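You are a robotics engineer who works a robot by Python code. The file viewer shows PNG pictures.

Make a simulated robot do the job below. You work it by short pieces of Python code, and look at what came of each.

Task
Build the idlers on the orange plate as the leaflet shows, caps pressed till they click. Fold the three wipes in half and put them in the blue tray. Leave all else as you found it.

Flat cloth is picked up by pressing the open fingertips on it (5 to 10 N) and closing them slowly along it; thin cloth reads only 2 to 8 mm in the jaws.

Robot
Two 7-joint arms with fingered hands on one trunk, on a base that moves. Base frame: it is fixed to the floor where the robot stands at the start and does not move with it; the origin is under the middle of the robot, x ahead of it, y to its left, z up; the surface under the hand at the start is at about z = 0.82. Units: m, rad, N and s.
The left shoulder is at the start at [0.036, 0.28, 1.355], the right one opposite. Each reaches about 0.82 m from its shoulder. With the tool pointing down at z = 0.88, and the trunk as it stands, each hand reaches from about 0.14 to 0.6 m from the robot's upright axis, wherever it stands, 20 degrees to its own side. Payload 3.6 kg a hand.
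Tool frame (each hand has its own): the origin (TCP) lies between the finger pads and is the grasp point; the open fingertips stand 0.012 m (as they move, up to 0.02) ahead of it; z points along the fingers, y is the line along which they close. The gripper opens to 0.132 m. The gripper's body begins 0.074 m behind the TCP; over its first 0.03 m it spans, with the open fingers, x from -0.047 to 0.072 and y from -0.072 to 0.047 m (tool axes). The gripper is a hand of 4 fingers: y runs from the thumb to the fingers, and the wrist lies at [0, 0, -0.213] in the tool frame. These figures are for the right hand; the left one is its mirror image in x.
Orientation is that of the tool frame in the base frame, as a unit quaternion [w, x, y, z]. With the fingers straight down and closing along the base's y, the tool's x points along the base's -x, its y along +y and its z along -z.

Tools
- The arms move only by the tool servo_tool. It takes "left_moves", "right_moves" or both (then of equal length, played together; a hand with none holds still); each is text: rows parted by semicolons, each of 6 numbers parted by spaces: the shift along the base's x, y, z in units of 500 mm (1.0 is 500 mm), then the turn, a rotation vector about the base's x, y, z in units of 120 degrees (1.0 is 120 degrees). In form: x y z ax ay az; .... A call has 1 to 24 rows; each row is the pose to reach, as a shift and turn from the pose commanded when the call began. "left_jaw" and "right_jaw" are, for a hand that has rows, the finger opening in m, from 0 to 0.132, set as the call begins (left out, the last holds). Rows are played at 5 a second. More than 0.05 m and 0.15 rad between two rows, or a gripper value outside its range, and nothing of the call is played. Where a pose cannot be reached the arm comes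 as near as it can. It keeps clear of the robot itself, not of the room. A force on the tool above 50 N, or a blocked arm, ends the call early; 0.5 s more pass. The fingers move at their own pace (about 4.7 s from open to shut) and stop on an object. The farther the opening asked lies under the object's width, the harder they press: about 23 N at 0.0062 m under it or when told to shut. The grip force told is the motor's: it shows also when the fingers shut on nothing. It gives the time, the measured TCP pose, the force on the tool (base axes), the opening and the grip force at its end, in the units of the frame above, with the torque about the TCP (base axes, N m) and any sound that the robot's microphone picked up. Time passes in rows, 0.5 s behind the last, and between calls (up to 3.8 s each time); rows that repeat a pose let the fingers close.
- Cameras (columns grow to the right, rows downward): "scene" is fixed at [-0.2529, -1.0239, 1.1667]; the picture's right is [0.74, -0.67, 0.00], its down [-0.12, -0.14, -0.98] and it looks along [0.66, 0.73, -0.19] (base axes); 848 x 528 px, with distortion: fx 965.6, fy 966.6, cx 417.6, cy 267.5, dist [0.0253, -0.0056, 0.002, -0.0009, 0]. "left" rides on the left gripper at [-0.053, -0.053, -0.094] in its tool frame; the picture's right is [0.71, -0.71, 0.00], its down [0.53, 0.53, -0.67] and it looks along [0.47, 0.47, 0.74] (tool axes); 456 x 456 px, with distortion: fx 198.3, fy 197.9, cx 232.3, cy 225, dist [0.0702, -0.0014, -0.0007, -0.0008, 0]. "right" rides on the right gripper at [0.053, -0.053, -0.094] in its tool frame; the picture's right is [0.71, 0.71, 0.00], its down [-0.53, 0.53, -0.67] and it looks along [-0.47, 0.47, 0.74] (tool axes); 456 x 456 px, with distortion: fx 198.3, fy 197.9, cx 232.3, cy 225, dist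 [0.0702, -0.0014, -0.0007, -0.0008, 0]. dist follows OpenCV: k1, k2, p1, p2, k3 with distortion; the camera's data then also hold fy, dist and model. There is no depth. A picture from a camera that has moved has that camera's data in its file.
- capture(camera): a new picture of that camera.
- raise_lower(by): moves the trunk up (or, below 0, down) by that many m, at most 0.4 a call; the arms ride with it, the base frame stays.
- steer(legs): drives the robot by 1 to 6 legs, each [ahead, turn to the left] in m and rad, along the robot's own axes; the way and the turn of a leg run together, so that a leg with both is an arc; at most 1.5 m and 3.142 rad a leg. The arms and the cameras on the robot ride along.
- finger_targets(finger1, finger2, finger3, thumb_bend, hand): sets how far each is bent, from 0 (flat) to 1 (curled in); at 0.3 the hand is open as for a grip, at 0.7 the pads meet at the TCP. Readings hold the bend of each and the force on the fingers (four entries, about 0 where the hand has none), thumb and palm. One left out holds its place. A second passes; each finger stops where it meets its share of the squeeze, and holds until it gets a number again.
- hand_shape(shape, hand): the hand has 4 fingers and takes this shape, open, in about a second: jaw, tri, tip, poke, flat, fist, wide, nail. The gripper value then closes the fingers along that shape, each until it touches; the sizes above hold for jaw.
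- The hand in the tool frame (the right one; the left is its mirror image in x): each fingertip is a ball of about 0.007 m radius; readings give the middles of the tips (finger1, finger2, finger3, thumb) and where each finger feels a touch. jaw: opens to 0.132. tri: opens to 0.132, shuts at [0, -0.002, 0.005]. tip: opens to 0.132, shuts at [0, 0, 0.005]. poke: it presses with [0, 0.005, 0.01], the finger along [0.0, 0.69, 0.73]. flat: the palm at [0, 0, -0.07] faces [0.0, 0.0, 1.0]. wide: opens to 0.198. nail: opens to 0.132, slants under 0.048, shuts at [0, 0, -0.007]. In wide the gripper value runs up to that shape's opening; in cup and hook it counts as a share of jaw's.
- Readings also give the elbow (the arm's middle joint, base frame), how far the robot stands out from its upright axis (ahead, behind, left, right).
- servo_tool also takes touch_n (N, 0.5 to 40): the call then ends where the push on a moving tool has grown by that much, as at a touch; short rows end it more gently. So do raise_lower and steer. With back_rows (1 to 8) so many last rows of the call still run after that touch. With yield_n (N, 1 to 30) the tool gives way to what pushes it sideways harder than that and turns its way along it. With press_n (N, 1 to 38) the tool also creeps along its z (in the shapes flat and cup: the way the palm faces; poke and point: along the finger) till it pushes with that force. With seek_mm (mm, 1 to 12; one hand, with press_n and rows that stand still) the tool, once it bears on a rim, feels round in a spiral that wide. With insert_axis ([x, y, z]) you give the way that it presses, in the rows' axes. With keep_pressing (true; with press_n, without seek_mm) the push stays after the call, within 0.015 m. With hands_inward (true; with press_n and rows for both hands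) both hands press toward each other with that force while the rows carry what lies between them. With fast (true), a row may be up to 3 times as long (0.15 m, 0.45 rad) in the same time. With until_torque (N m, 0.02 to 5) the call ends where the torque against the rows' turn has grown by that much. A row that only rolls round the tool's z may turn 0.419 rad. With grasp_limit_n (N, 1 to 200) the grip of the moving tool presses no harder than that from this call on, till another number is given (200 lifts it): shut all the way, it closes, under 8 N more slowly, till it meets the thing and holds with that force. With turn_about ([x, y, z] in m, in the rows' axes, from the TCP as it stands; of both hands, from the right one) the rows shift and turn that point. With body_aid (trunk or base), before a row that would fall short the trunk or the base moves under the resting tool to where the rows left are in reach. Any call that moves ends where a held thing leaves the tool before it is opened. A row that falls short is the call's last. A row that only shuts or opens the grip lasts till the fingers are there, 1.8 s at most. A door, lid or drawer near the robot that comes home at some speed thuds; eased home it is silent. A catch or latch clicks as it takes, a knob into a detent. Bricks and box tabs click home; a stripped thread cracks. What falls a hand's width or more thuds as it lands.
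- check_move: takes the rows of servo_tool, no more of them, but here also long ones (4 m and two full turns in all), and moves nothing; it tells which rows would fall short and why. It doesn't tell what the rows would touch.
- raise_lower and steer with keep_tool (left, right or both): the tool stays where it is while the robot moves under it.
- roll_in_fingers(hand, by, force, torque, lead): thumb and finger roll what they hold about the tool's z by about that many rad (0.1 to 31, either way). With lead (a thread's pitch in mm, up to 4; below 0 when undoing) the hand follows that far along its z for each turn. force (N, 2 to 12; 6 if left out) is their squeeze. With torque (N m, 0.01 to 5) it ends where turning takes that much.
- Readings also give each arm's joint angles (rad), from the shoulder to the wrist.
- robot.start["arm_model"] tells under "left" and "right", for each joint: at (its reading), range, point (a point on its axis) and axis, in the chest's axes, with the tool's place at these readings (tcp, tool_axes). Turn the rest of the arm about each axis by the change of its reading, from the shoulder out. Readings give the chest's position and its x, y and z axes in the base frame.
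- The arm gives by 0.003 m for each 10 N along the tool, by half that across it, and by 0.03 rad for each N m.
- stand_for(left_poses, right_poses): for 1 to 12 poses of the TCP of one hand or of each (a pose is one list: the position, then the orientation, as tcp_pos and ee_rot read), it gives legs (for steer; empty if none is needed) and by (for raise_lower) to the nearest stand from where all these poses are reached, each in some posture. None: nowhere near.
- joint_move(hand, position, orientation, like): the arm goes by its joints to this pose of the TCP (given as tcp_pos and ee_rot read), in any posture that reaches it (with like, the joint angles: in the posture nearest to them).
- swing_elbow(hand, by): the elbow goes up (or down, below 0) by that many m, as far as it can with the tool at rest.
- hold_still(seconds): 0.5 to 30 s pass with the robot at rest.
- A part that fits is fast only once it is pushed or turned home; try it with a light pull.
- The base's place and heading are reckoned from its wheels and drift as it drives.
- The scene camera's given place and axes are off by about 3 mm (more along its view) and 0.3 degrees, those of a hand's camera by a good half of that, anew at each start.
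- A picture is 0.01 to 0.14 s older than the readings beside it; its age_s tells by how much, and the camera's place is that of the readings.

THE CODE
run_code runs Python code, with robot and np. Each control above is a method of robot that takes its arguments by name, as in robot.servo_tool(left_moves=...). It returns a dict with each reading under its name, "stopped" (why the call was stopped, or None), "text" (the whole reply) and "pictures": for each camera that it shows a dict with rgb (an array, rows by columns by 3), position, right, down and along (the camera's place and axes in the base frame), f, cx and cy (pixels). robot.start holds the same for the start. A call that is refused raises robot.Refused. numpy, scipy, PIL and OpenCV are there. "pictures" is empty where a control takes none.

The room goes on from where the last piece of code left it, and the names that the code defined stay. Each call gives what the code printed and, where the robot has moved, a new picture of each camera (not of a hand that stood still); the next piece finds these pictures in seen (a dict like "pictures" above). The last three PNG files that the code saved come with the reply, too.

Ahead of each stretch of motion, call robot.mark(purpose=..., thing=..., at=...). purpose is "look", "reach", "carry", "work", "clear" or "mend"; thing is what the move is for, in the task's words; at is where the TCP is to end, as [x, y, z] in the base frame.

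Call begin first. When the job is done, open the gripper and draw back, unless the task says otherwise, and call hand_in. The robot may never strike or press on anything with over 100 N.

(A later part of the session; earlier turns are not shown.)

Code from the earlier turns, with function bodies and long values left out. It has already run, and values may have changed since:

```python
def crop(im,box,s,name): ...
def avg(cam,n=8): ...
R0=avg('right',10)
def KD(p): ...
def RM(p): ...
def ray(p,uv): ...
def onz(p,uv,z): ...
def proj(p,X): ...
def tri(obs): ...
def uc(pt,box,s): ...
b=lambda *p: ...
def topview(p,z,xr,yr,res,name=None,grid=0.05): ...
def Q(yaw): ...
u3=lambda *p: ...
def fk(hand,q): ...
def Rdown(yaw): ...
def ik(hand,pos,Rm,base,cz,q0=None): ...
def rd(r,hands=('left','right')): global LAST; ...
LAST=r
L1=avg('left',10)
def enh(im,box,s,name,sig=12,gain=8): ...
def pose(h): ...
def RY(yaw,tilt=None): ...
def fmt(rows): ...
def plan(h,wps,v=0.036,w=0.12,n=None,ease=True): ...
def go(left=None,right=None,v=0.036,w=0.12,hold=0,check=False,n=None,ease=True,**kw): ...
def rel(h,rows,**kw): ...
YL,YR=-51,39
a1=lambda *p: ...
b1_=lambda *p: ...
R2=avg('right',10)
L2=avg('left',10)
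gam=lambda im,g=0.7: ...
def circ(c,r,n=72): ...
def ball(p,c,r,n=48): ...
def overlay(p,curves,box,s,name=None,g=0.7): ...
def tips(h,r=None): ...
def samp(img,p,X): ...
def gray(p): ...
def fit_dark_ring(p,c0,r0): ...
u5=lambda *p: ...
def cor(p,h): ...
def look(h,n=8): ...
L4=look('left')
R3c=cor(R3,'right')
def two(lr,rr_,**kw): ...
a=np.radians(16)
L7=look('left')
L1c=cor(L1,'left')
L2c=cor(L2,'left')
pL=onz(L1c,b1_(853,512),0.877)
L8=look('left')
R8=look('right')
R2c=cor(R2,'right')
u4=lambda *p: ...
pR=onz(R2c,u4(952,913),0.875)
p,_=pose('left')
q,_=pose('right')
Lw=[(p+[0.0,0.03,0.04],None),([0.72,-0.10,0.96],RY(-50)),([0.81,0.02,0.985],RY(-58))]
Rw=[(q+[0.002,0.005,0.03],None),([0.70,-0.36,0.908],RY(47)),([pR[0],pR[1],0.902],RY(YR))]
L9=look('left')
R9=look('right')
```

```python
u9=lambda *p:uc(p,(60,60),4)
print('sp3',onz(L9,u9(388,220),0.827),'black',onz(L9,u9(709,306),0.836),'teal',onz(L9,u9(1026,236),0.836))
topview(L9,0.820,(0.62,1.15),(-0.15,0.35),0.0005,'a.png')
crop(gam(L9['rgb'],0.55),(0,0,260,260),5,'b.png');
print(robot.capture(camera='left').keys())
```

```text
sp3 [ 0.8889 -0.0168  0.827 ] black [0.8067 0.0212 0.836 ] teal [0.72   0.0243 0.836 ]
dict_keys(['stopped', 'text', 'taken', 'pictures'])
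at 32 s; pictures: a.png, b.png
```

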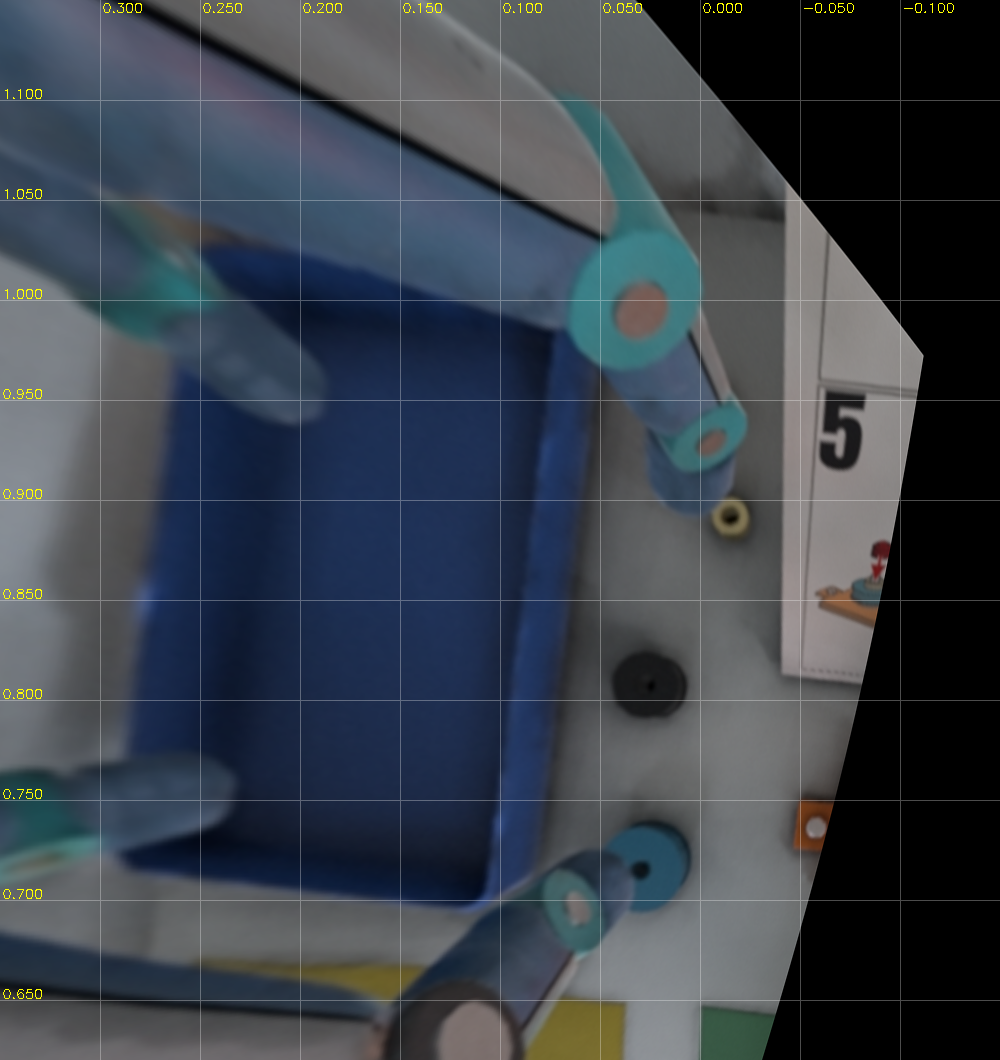

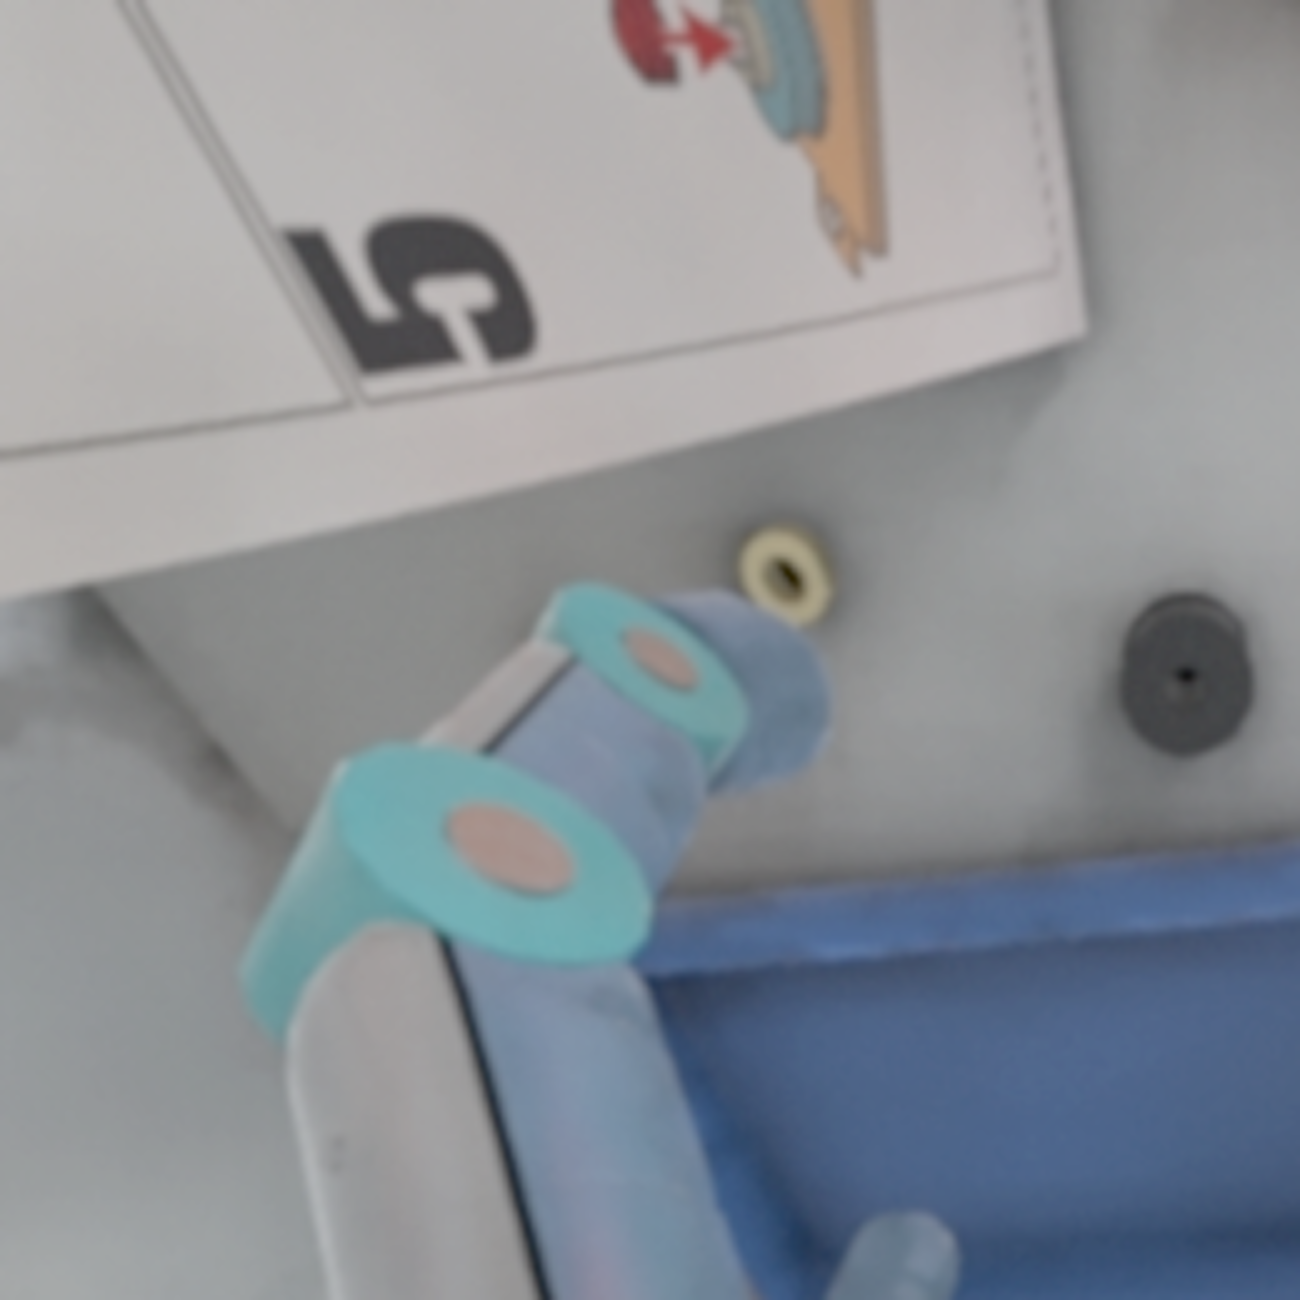

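```python
robot.mark(purpose='mend',thing='left arm off the wall, third bearing',at=[0.85,0.0,0.975])
go(left=[([0.85,0.0,0.975],RY(-58))],v=0.012,left_jaw=0.04)
L10=look('left')
topview(L10,0.820,(0.72,1.15),(-0.15,0.25),0.0005,'a.png')
crop(gam(L10['rgb'],0.55),(0,0,300,300),4,'b.png');
```

```text
t 33.4 stopped: None
left pos [0.8504 0.004  0.9759] q [0.001 0.484 0.875 0.002] F [-0.1, 0.0, 0.1] T [0.01, -0.01, 0.01] w 0.04 g 0.1 elb [0.6471, 0.209, 1.1539] 
   ff [0.1, 0.0, 0.0, 0.0, 0.0, 0.0] j [1.323, 0.688, -0.963, 1.143, 1.358, -1.719, 1.454]
  >> left joints allow a turn about the tool's z of: [4.363, -1.571] | the left forearm leant on something, up to 21 N
at 33 s; pictures: scene, left, a.png, b.png
```

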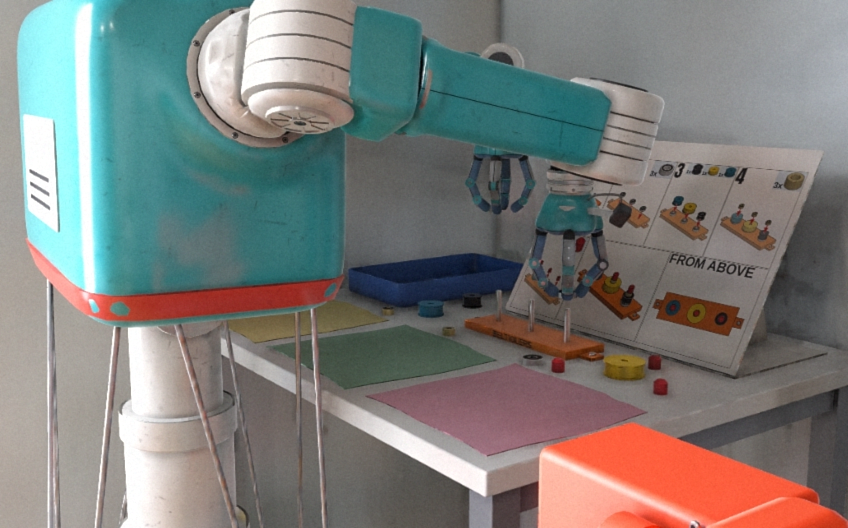

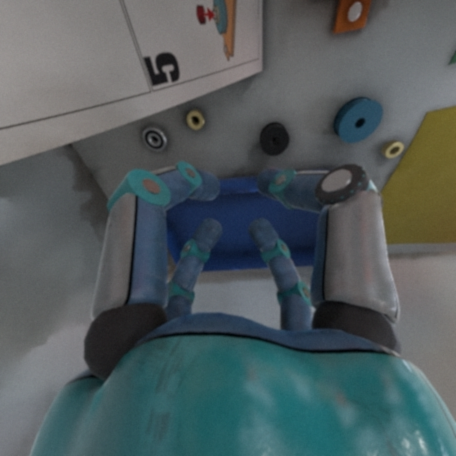

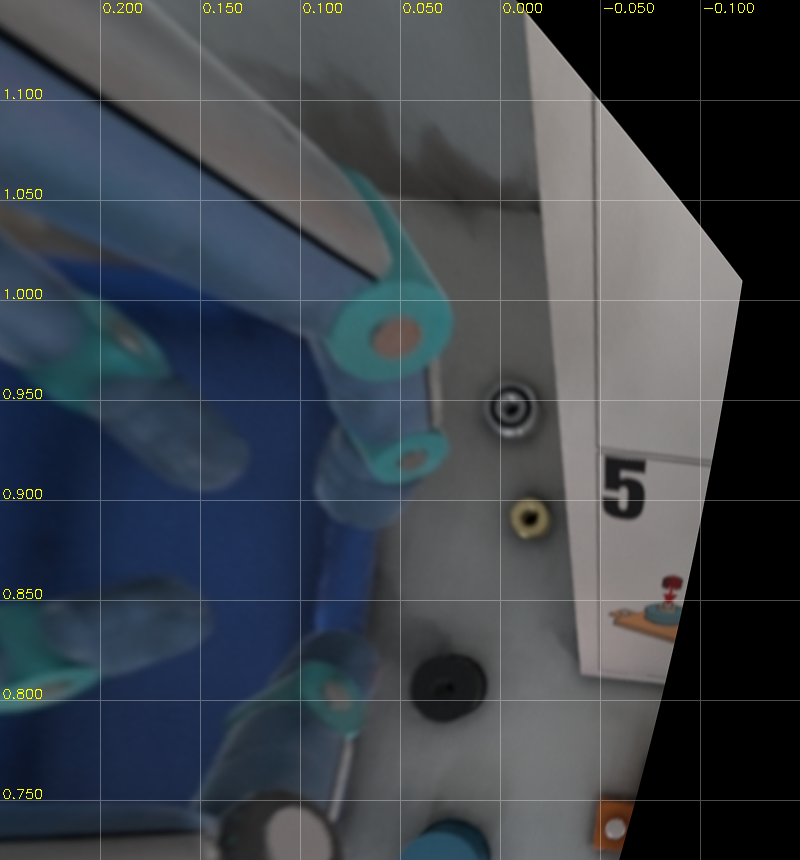

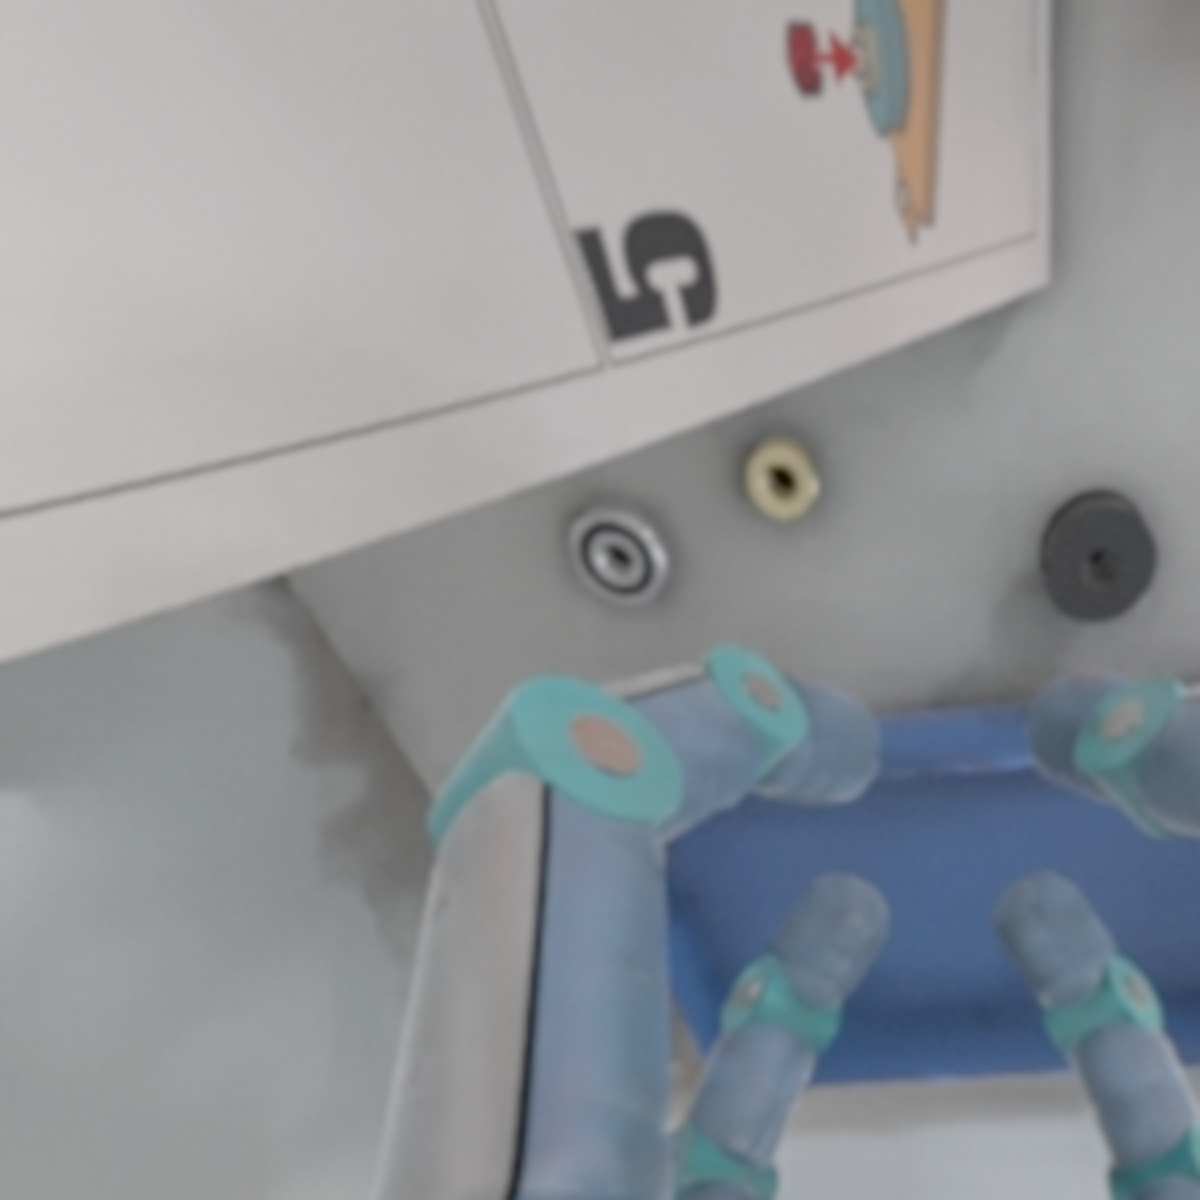

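```python
R9=look('right',10)
u7=lambda *p:uc(p,(170,120),7)
print('corner far',tri([(R2c,u4(881,800)),(R3c,u5(572,1081)),(R9,u7(122,8))]))
print('corner near',tri([(R2c,u4(1020,802)),(R3c,u5(832,1082)),(R9,u7(763,17))]))
print('pM top',tri([(R2c,u4(947,1010)),(R9,u7(427,948)),(cor(R0,'right'),a(829,765))]) if False else tri([(R2c,u4(947,1010)),(R9,u7(427,948))]))
def cyl(p,c,r,z0,z1):
    d=np.array(c[:2])-p['position'][:2]; d/=np.linalg.norm(d); n=np.array([-d[1],d[0]])
    zs=np.linspace(z0,z1,14); out=[circ([c[0],c[1],z0],r,24),circ([c[0],c[1],z1],r,24)]
    for s in (1,-1): out.append(np.array([[*(np.array(c[:2])+s*r*n),z] for z in zs]))
    return out
tp,tr=pose('right'); print(tp,tr.apply([0,0,1]))
for z in (0.831,0.833): print(z,onz(R9,u7(433,294),z))
for dz in (0.004,0.005,0.006): print(dz,fit_dark_ring(R9,tp-[0,0,dz],0.0088))
overlay(R9,cyl(R9,[0.716,-0.2485],0.004,0.832,0.875)+[circ(tp-[0,0,0.005],0.0088)],(200,150,270,240),12,'R.png');
```

```text
corner far (array([ 0.7465, -0.2837,  0.8271]), [0.0013, 0.0007, 0.0007])
corner near (array([ 0.6774, -0.2757,  0.8276]), [0.0009, 0.0007, 0.001])
pM top (array([ 0.7224, -0.1953,  0.8898]), [0.0007, 0.0007])
[ 0.7145 -0.2474  0.9028] [ 0.0019  0.0007 -1.    ]
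0.831 [ 0.7158 -0.2493  0.831 ]
0.833 [ 0.7157 -0.2502  0.833 ]
0.004 (array([ 0.7148, -0.2454,  0.8988]), np.float64(0.008718748416871877), np.float64(7.823575387353933))
0.005 (array([ 0.7149, -0.2446,  0.8978]), np.float64(0.008808113500970018), np.float64(7.8236711936256045))
0.006 (array([ 0.7149, -0.2438,  0.8968]), np.float64(0.008898863086503384), np.float64(7.8236045814356885))
at 33 s; pictures: R.png
```

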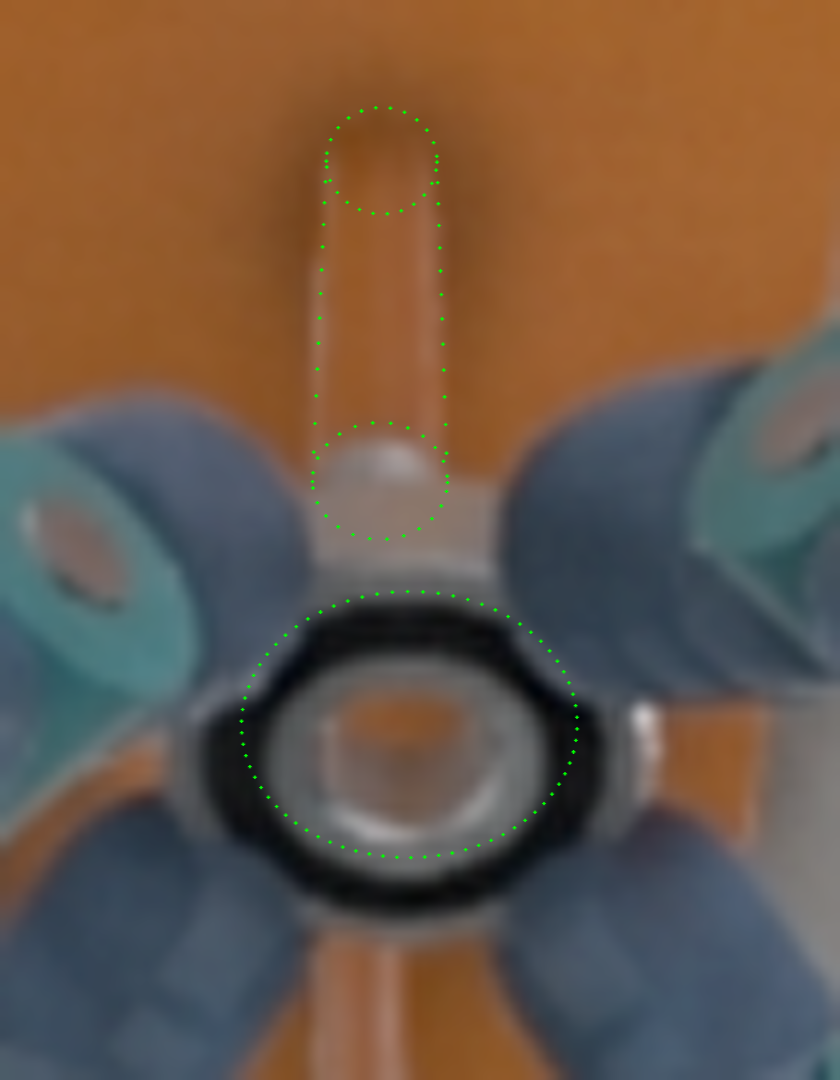

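```python
def thread(h,dxy,zc,zend,tn=3.5,**kw):
    "shift by dxy, go down: slowly across the pin's top (TCP height zc) and the seat (zend)"
    p,_=pose(h); z=p[2]; zs=[]
    def seg(z1,step):
        nonlocal z
        if z1<z-1e-4:
            n=max(1,int(np.ceil((z-z1)/step-1e-6))); zs.extend(np.linspace(z,z1,n+1)[1:]); z=z1
    seg(zc+0.0035,0.005); n0=max(1,len(zs)-1); seg(max(zc-0.005,zend-0.003),0.0017); seg(zend+0.003,0.005); seg(zend-0.003,0.0015)
    rows=[[dxy[0]*min(1,(i+1)/n0),dxy[1]*min(1,(i+1)/n0),zz-p[2]] for i,zz in enumerate(zs)]
    return rel(h,rows[:24],touch_n=tn,**kw)
robot.mark(purpose='carry',thing='bearing onto the right pin',at=[0.716,-0.247,0.842])
thread('right',(0.0015,0.0004),0.8835,0.842)
R10=look('right'); overlay(R10,[],(180,150,290,290),8,'R.png');
```

```text
t 37.8 stopped: stopped in row 20 (right hand): the force on the tool changed by as much as was asked; the commanded pose now lies on the row's line, as far along as the tool got
right pos [ 0.7159 -0.2473  0.8429] q [ 0.    -0.335  0.942  0.   ] F [-0.2, -1.9, 0.0] T [-0.03, 0.06, 0.0] w 0.022 g 14.1 elb [0.5041, -0.442, 1.0929] 
   ff [13.3, 11.4, 12.2, 0.1, 13.0, 0.0] j [1.272, 0.311, -1.223, 1.162, -1.862, 1.477, 1.73]
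  >> right joints allow a turn about the tool's z of: [1.571, -4.712] | stopped in row 20 (right hand): the force on the tool changed by as much as was asked; the commanded pose now lies on the row's line, as far along as the tool got
at 38 s; pictures: scene, right, R.png
```

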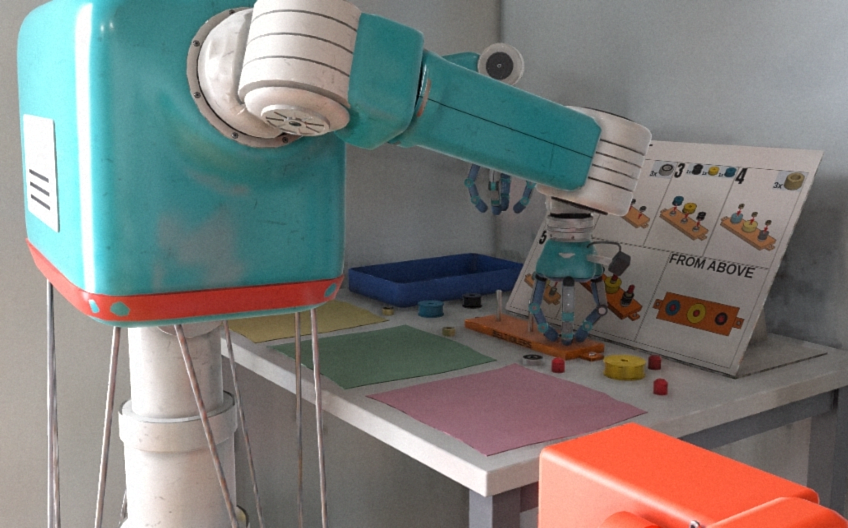

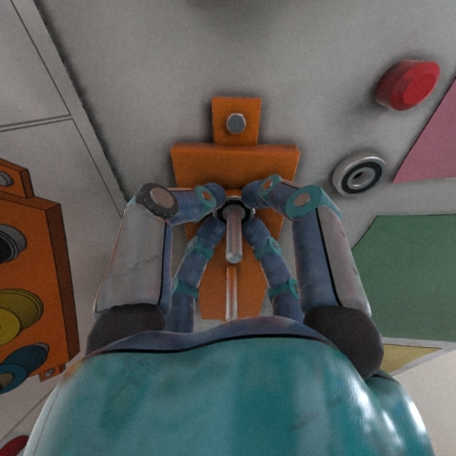

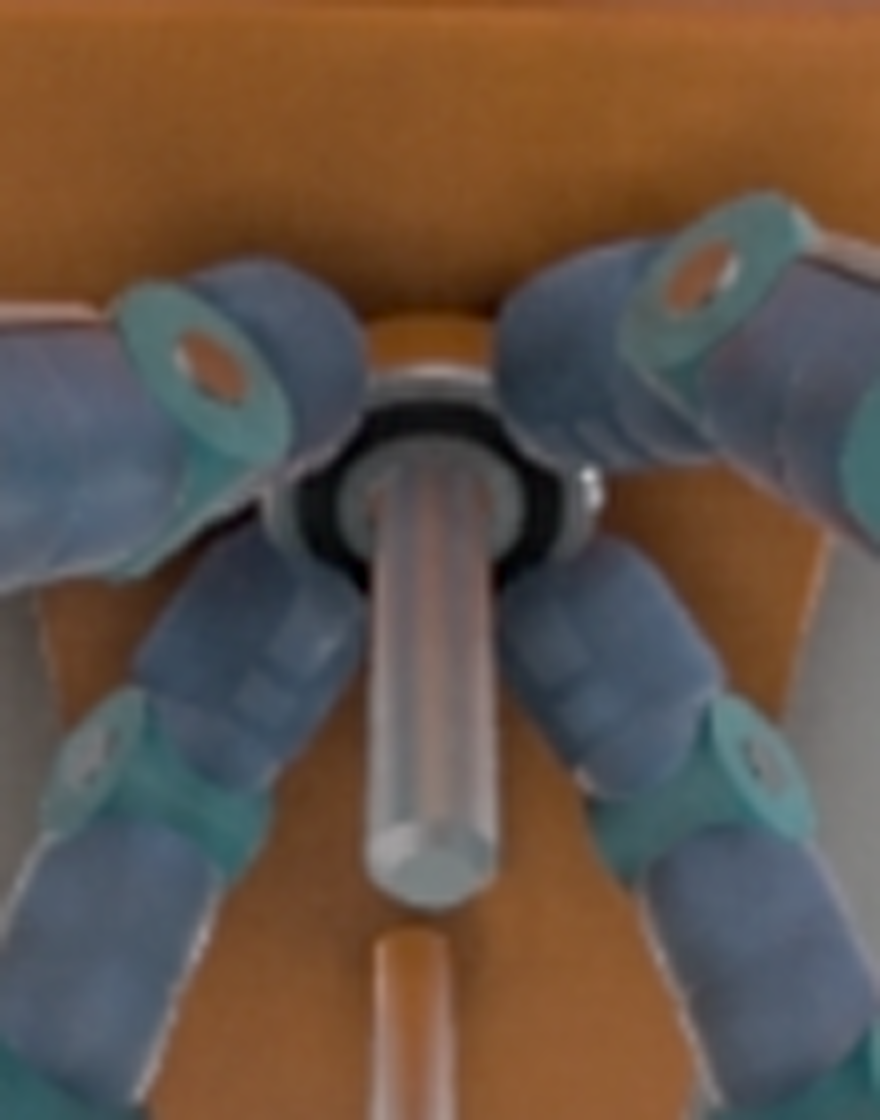

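```python
ZR=0.819
c,rr,f=fit_dark_ring(R10,onz(R10,(361,178),ZR+0.0075),0.0088); print(c,rr,f); c9,_,_=fit_dark_ring(R9,c,0.0088); print(c9)
print('pink corner',onz(R10,(391,183),ZR+0.001),onz(R10,(425,140),ZR+0.001))
PIN={'right':{'R':np.array([0.7159,-0.2476])},'left':{}}
robot.mark(purpose='clear',thing='bearing',at=[0.716,-0.247,0.86])
rel('right',[[0,0,0]],right_jaw=0.035)
robot.mark(purpose='reach',thing='bearing',at=[c[0],c[1],0.832])
p,_=pose('right')
go(right=[(p+[0,0,0.014],None),(p+[-0.02,0.001,0.024],None),([c[0]+0.008,c[1],0.862],RY(48)),([c[0],c[1],0.845],None)],v=0.016)
R11=look('right'); c,rr,f=fit_dark_ring(R11,c,0.0088); print(c,rr,f)
overlay(R11,[circ(c,rr)],(170,140,310,280),7,'R.png');
```

```text
[ 0.6388 -0.255   0.8265] 0.008936592538362993 21.71562571472208
[ 0.6386 -0.2552  0.8265]
pink corner [ 0.6144 -0.2454  0.82  ] [ 0.6087 -0.271   0.82  ]
t 39.5 stopped: None
right pos [ 0.7156 -0.2468  0.843 ] q [ 0.001 -0.335  0.942  0.   ] F [0.6, 0.3, 2.1] T [0.01, 0.04, 0.0] w 0.0364 g 0.2 elb [0.5041, -0.442, 1.0929] 
   ff [0.1, 0.0, 2.0, 0.0, 0.0, 0.0] j [1.272, 0.312, -1.223, 1.166, -1.862, 1.477, 1.731]
  >> right joints allow a turn about the tool's z of: [1.571, -4.712]
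t 42.4 stopped: None
right pos [ 0.6399 -0.257   0.8441] q [ 0.    -0.404  0.915 -0.001] F [0.0, 0.0, 0.3] T [0.0, 0.01, 0.0] w 0.0364 g 0.1 elb [0.4811, -0.498, 1.0851] 
   ff [0.0, 0.0, 0.0, 0.0, 0.0, 0.0] j [1.194, 0.487, -1.255, 1.602, -1.892, 1.511, 1.829]
  >> right joints allow a turn about the tool's z of: [1.396, -4.887]
[ 0.6391 -0.2557  0.8265] 0.008926148995611248 12.062320004910674
at 42 s; pictures: scene, right, R.png
```

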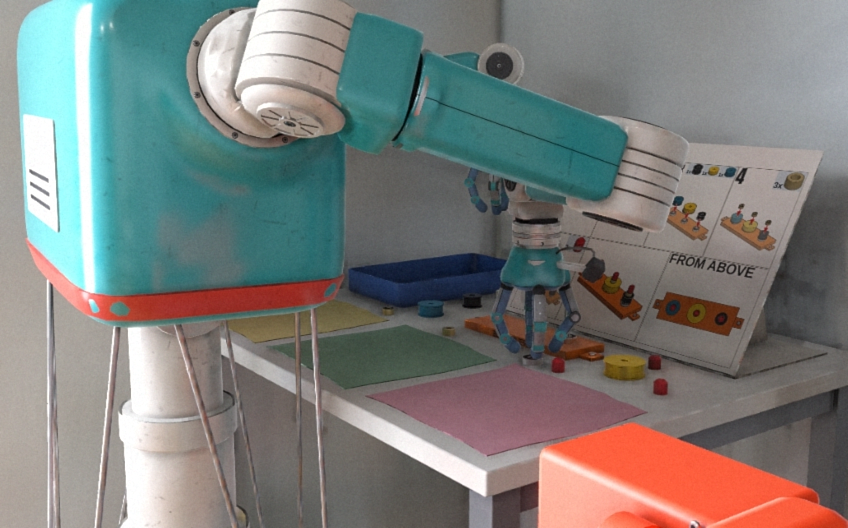

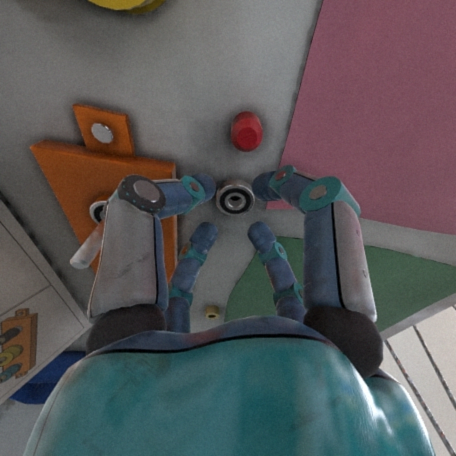

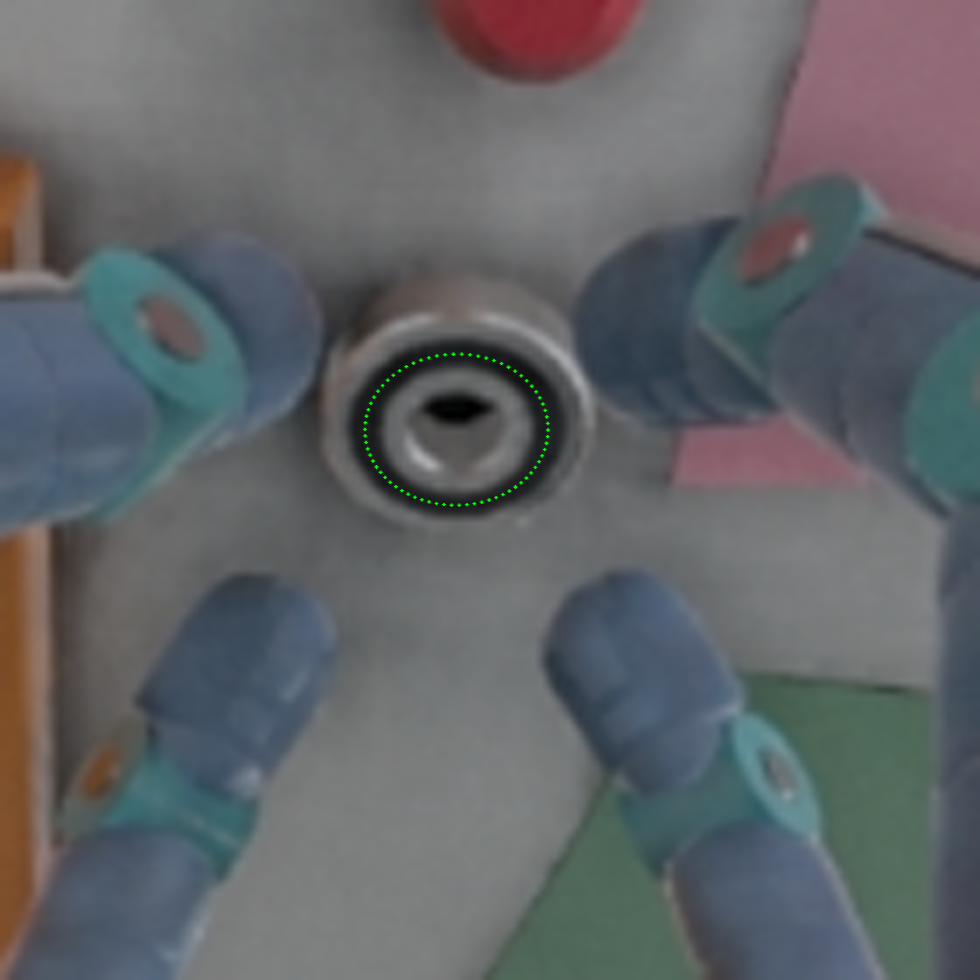

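```python
rel('right',[[-0.0003,0,-0.004],[-0.0005,0,-0.008],[-0.0005,0,-0.0105]]+[[-0.0005,0,-0.0115]]*4,press_n=3.5)
rel('right',[[0,0,0]]*3,press_n=3,right_jaw=0.0,grasp_limit_n=14)
print(LAST['right_fingertips'],LAST.get('right_touch'))
R12=look('right'); overlay(R12,[],(170,150,300,280),7,'R.png');
```

```text
t 44.2 stopped: None
right pos [ 0.639  -0.2568  0.8311] q [ 0.    -0.404  0.915 -0.001] F [0.5, 0.0, 3.7] T [-0.04, 0.09, -0.02] w 0.0353 g 0.1 elb [0.4799, -0.497, 1.0791] 
   ff [2.2, 1.2, 0.1, 0.0, 0.0, 0.0] j [1.176, 0.478, -1.271, 1.587, -1.911, 1.492, 1.824]
  >> right joints allow a turn about the tool's z of: [1.571, -4.887]
t 46.0 stopped: None
right pos [ 0.6389 -0.2571  0.8309] q [ 0.    -0.404  0.915  0.001] F [-1.3, 0.7, 3.2] T [0.01, 0.07, 0.0] w 0.0194 g 13.8 elb [0.4799, -0.4969, 1.0779] 
   ff [12.8, 15.7, 12.9, 0.0, 14.7, 0.0] j [1.176, 0.478, -1.269, 1.583, -1.908, 1.491, 1.819]
  >> right joints allow a turn about the tool's z of: [1.571, -4.887]
[[0.0166, 0.0011, 0.0052], [0.0, 0.017, 0.0048], [-0.0157, -0.0003, 0.0049], [0.0, -0.0161, 0.0051]] [[0.013, 0.0001, 0.0059], [0.0005, 0.014, 0.0059], [-0.0128, -0.0002, 0.0049], [0.0003, -0.0112, 0.0052]]
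at 46 s; pictures: scene, right, R.png
```

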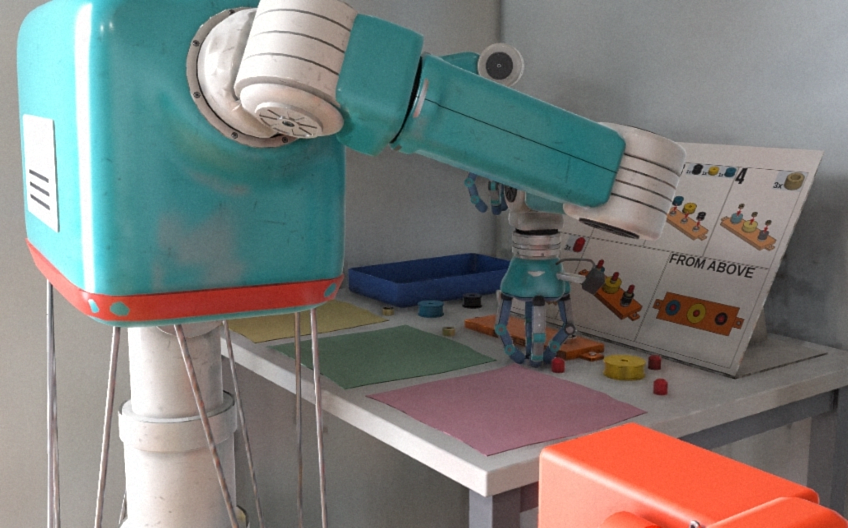

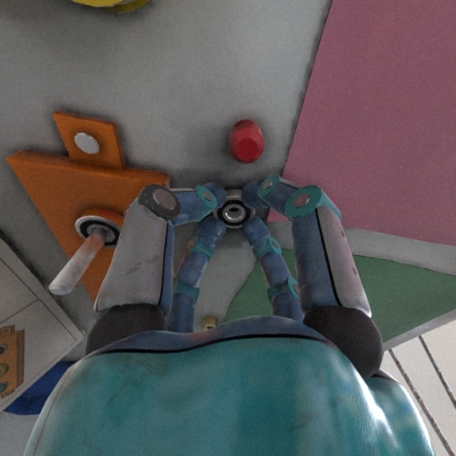

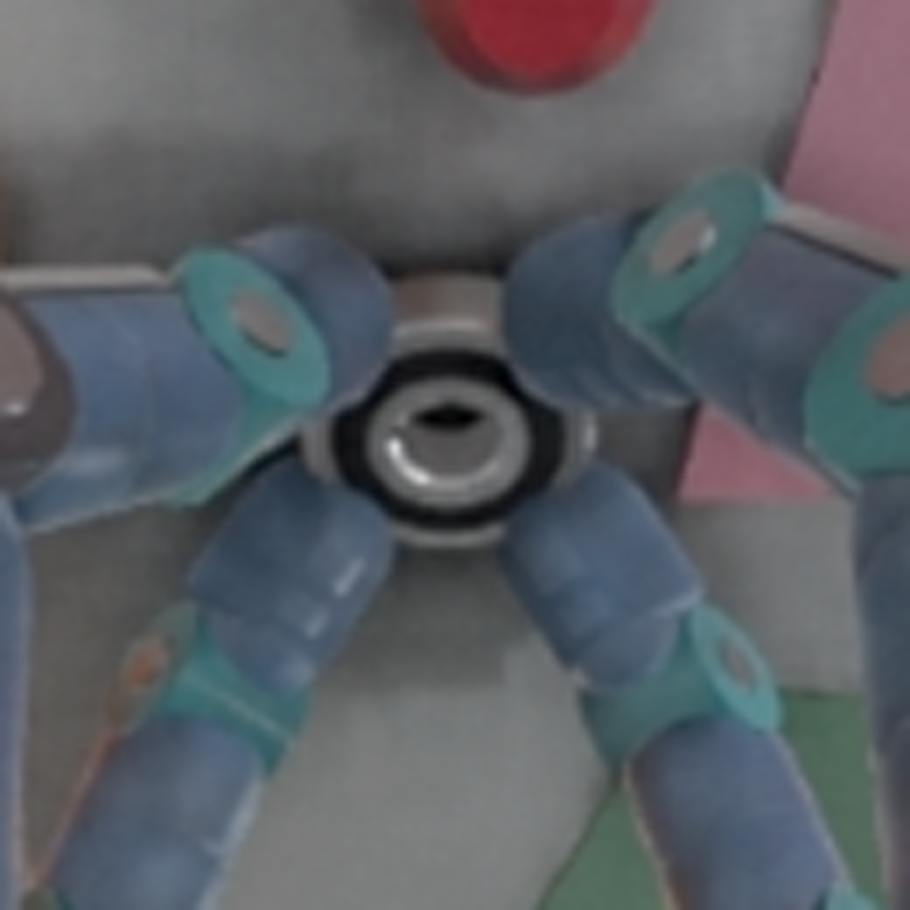

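```python
pM=PIN['right']['R']+[0.0078,0.0675]
robot.mark(purpose='carry',thing='bearing onto the middle pin',at=[pM[0],pM[1],0.843])
p,_=pose('right')
go(right=[(p+[0,0,0.014],None),(p+[0.004,0.008,0.045],None),([0.69,-0.205,0.906],RY(42)),([pM[0],pM[1],0.903],RY(YR))],v=0.014)
R13=look('right',10); tp,tr=pose('right')
print(fit_dark_ring(R13,tp-[0,0,0.004],0.0088))
overlay(R13,cyl(R13,pM+[0,0.002],0.004,0.831,0.873)+[circ(tp-[0,-0.002,0.004],0.0088)],(200,150,270,240),12,'R.png');
```

```text
t 49.4 stopped: None
right pos [ 0.7241 -0.1798  0.9021] q [ 0.    -0.337  0.941 -0.001] F [-0.1, 0.1, 0.2] T [-0.02, 0.0, 0.0] w 0.0194 g 13.9 elb [0.52, -0.3861, 1.128] 
   ff [12.9, 13.3, 12.8, 0.1, 13.6, 0.0] j [1.422, 0.164, -1.189, 1.042, -1.799, 1.557, 1.778]
  >> right joints allow a turn about the tool's z of: [1.222, -4.712]
(array([ 0.7241, -0.1785,  0.8981]), np.float64(0.008636184017274591), np.float64(6.942051536416576))
at 49 s; pictures: scene, right, R.png
```

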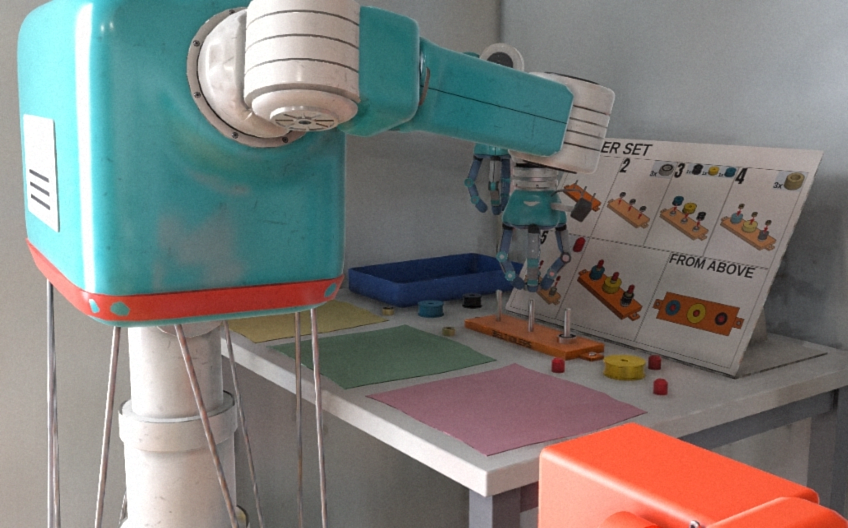

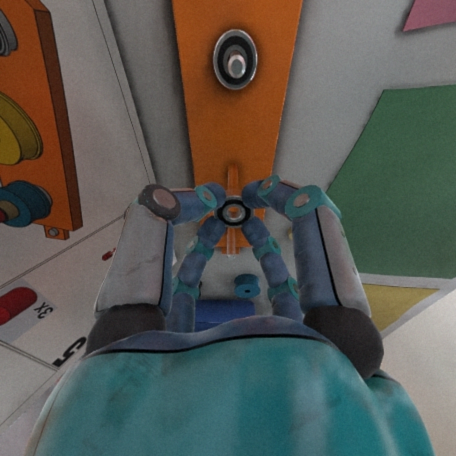

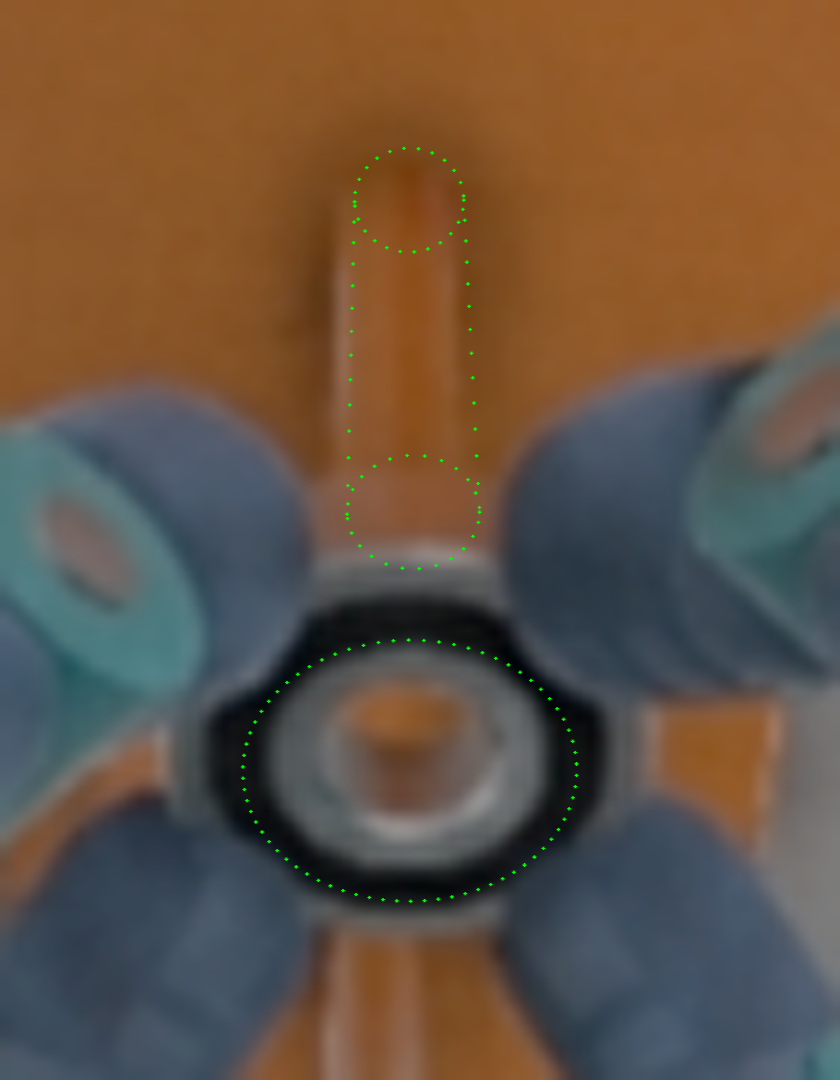

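```python
print('R ring',fit_dark_ring(R13,onz(R13,(235,59),0.8385),0.0088))
u8=lambda *p:uc(p,(180,150),8)
print('R top',tri([(R10,u8(432,872)),(R13,(236,65)),(R11,(79,262)),(R12,(58,287))]))
for z in (0.872,0.874,0.876): print(z,'M from R9',onz(R9,u7(427,950),z),'R from R10',onz(R10,u8(432,872),z),'R13',onz(R13,(236,65),z))
print('M base edge R10',onz(R10,u8(414,928),0.831),'R13',onz(R13,uc((400,160),(200,150),12),0.831),'R base edge R9',onz(R9,u7(433,294),0.831))
overlay(R13,[],(205,20,270,270),5,'R.png',0.6);
```

```text
R ring (array([ 0.7167, -0.2461,  0.8385]), np.float64(0.00834389589195182), np.float64(15.418537167532513))
R top (array([ 0.7165, -0.2477,  0.8747]), [0.0009, 0.0002, 0.0006, 0.0004])
0.872 M from R9 [ 0.7246 -0.1724  0.872 ] R from R10 [ 0.7167 -0.2429  0.872 ] R13 [ 0.7163 -0.2473  0.872 ]
0.874 M from R9 [ 0.7243 -0.1748  0.874 ] R from R10 [ 0.7164 -0.2454  0.874 ] R13 [ 0.7163 -0.2474  0.874 ]
0.876 M from R9 [ 0.7241 -0.1773  0.876 ] R from R10 [ 0.7162 -0.2479  0.876 ] R13 [ 0.7163 -0.2476  0.876 ]
M base edge R10 [ 0.7243 -0.1821  0.831 ] R13 [ 0.724  -0.1812  0.831 ] R base edge R9 [ 0.7158 -0.2493  0.831 ]
at 49 s; pictures: R.png
```

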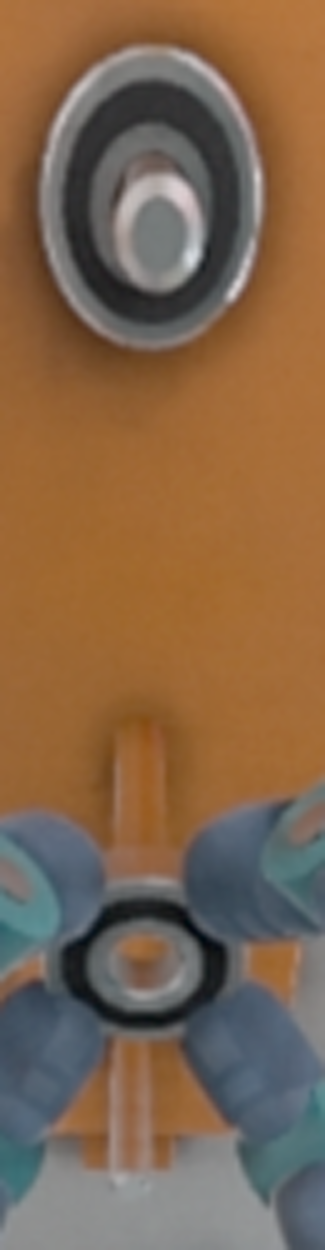

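```python
thread('right',(0.0005,0.0014),0.886,0.8425)
R14=look('right'); overlay(R14,[],(180,150,290,290),6,'R.png');
```

```text
t 54.0 stopped: stopped in row 20 (right hand): the force on the tool changed by as much as was asked; the commanded pose now lies on the row's line, as far along as the tool got
right pos [ 0.725  -0.1783  0.843 ] q [ 0.    -0.337  0.941 -0.001] F [0.0, 0.0, 1.9] T [-0.02, 0.03, 0.01] w 0.0209 g 14.2 elb [0.514, -0.3729, 1.099] 
   ff [13.5, 16.1, 13.1, 0.0, 14.5, 0.0] j [1.349, 0.103, -1.246, 0.939, -1.847, 1.454, 1.731]
  >> right joints allow a turn about the tool's z of: [1.222, -4.712] | stopped in row 20 (right hand): the force on the tool changed by as much as was asked; the commanded pose now lies on the row's line, as far along as the tool got
at 54 s; pictures: scene, right, R.png
```

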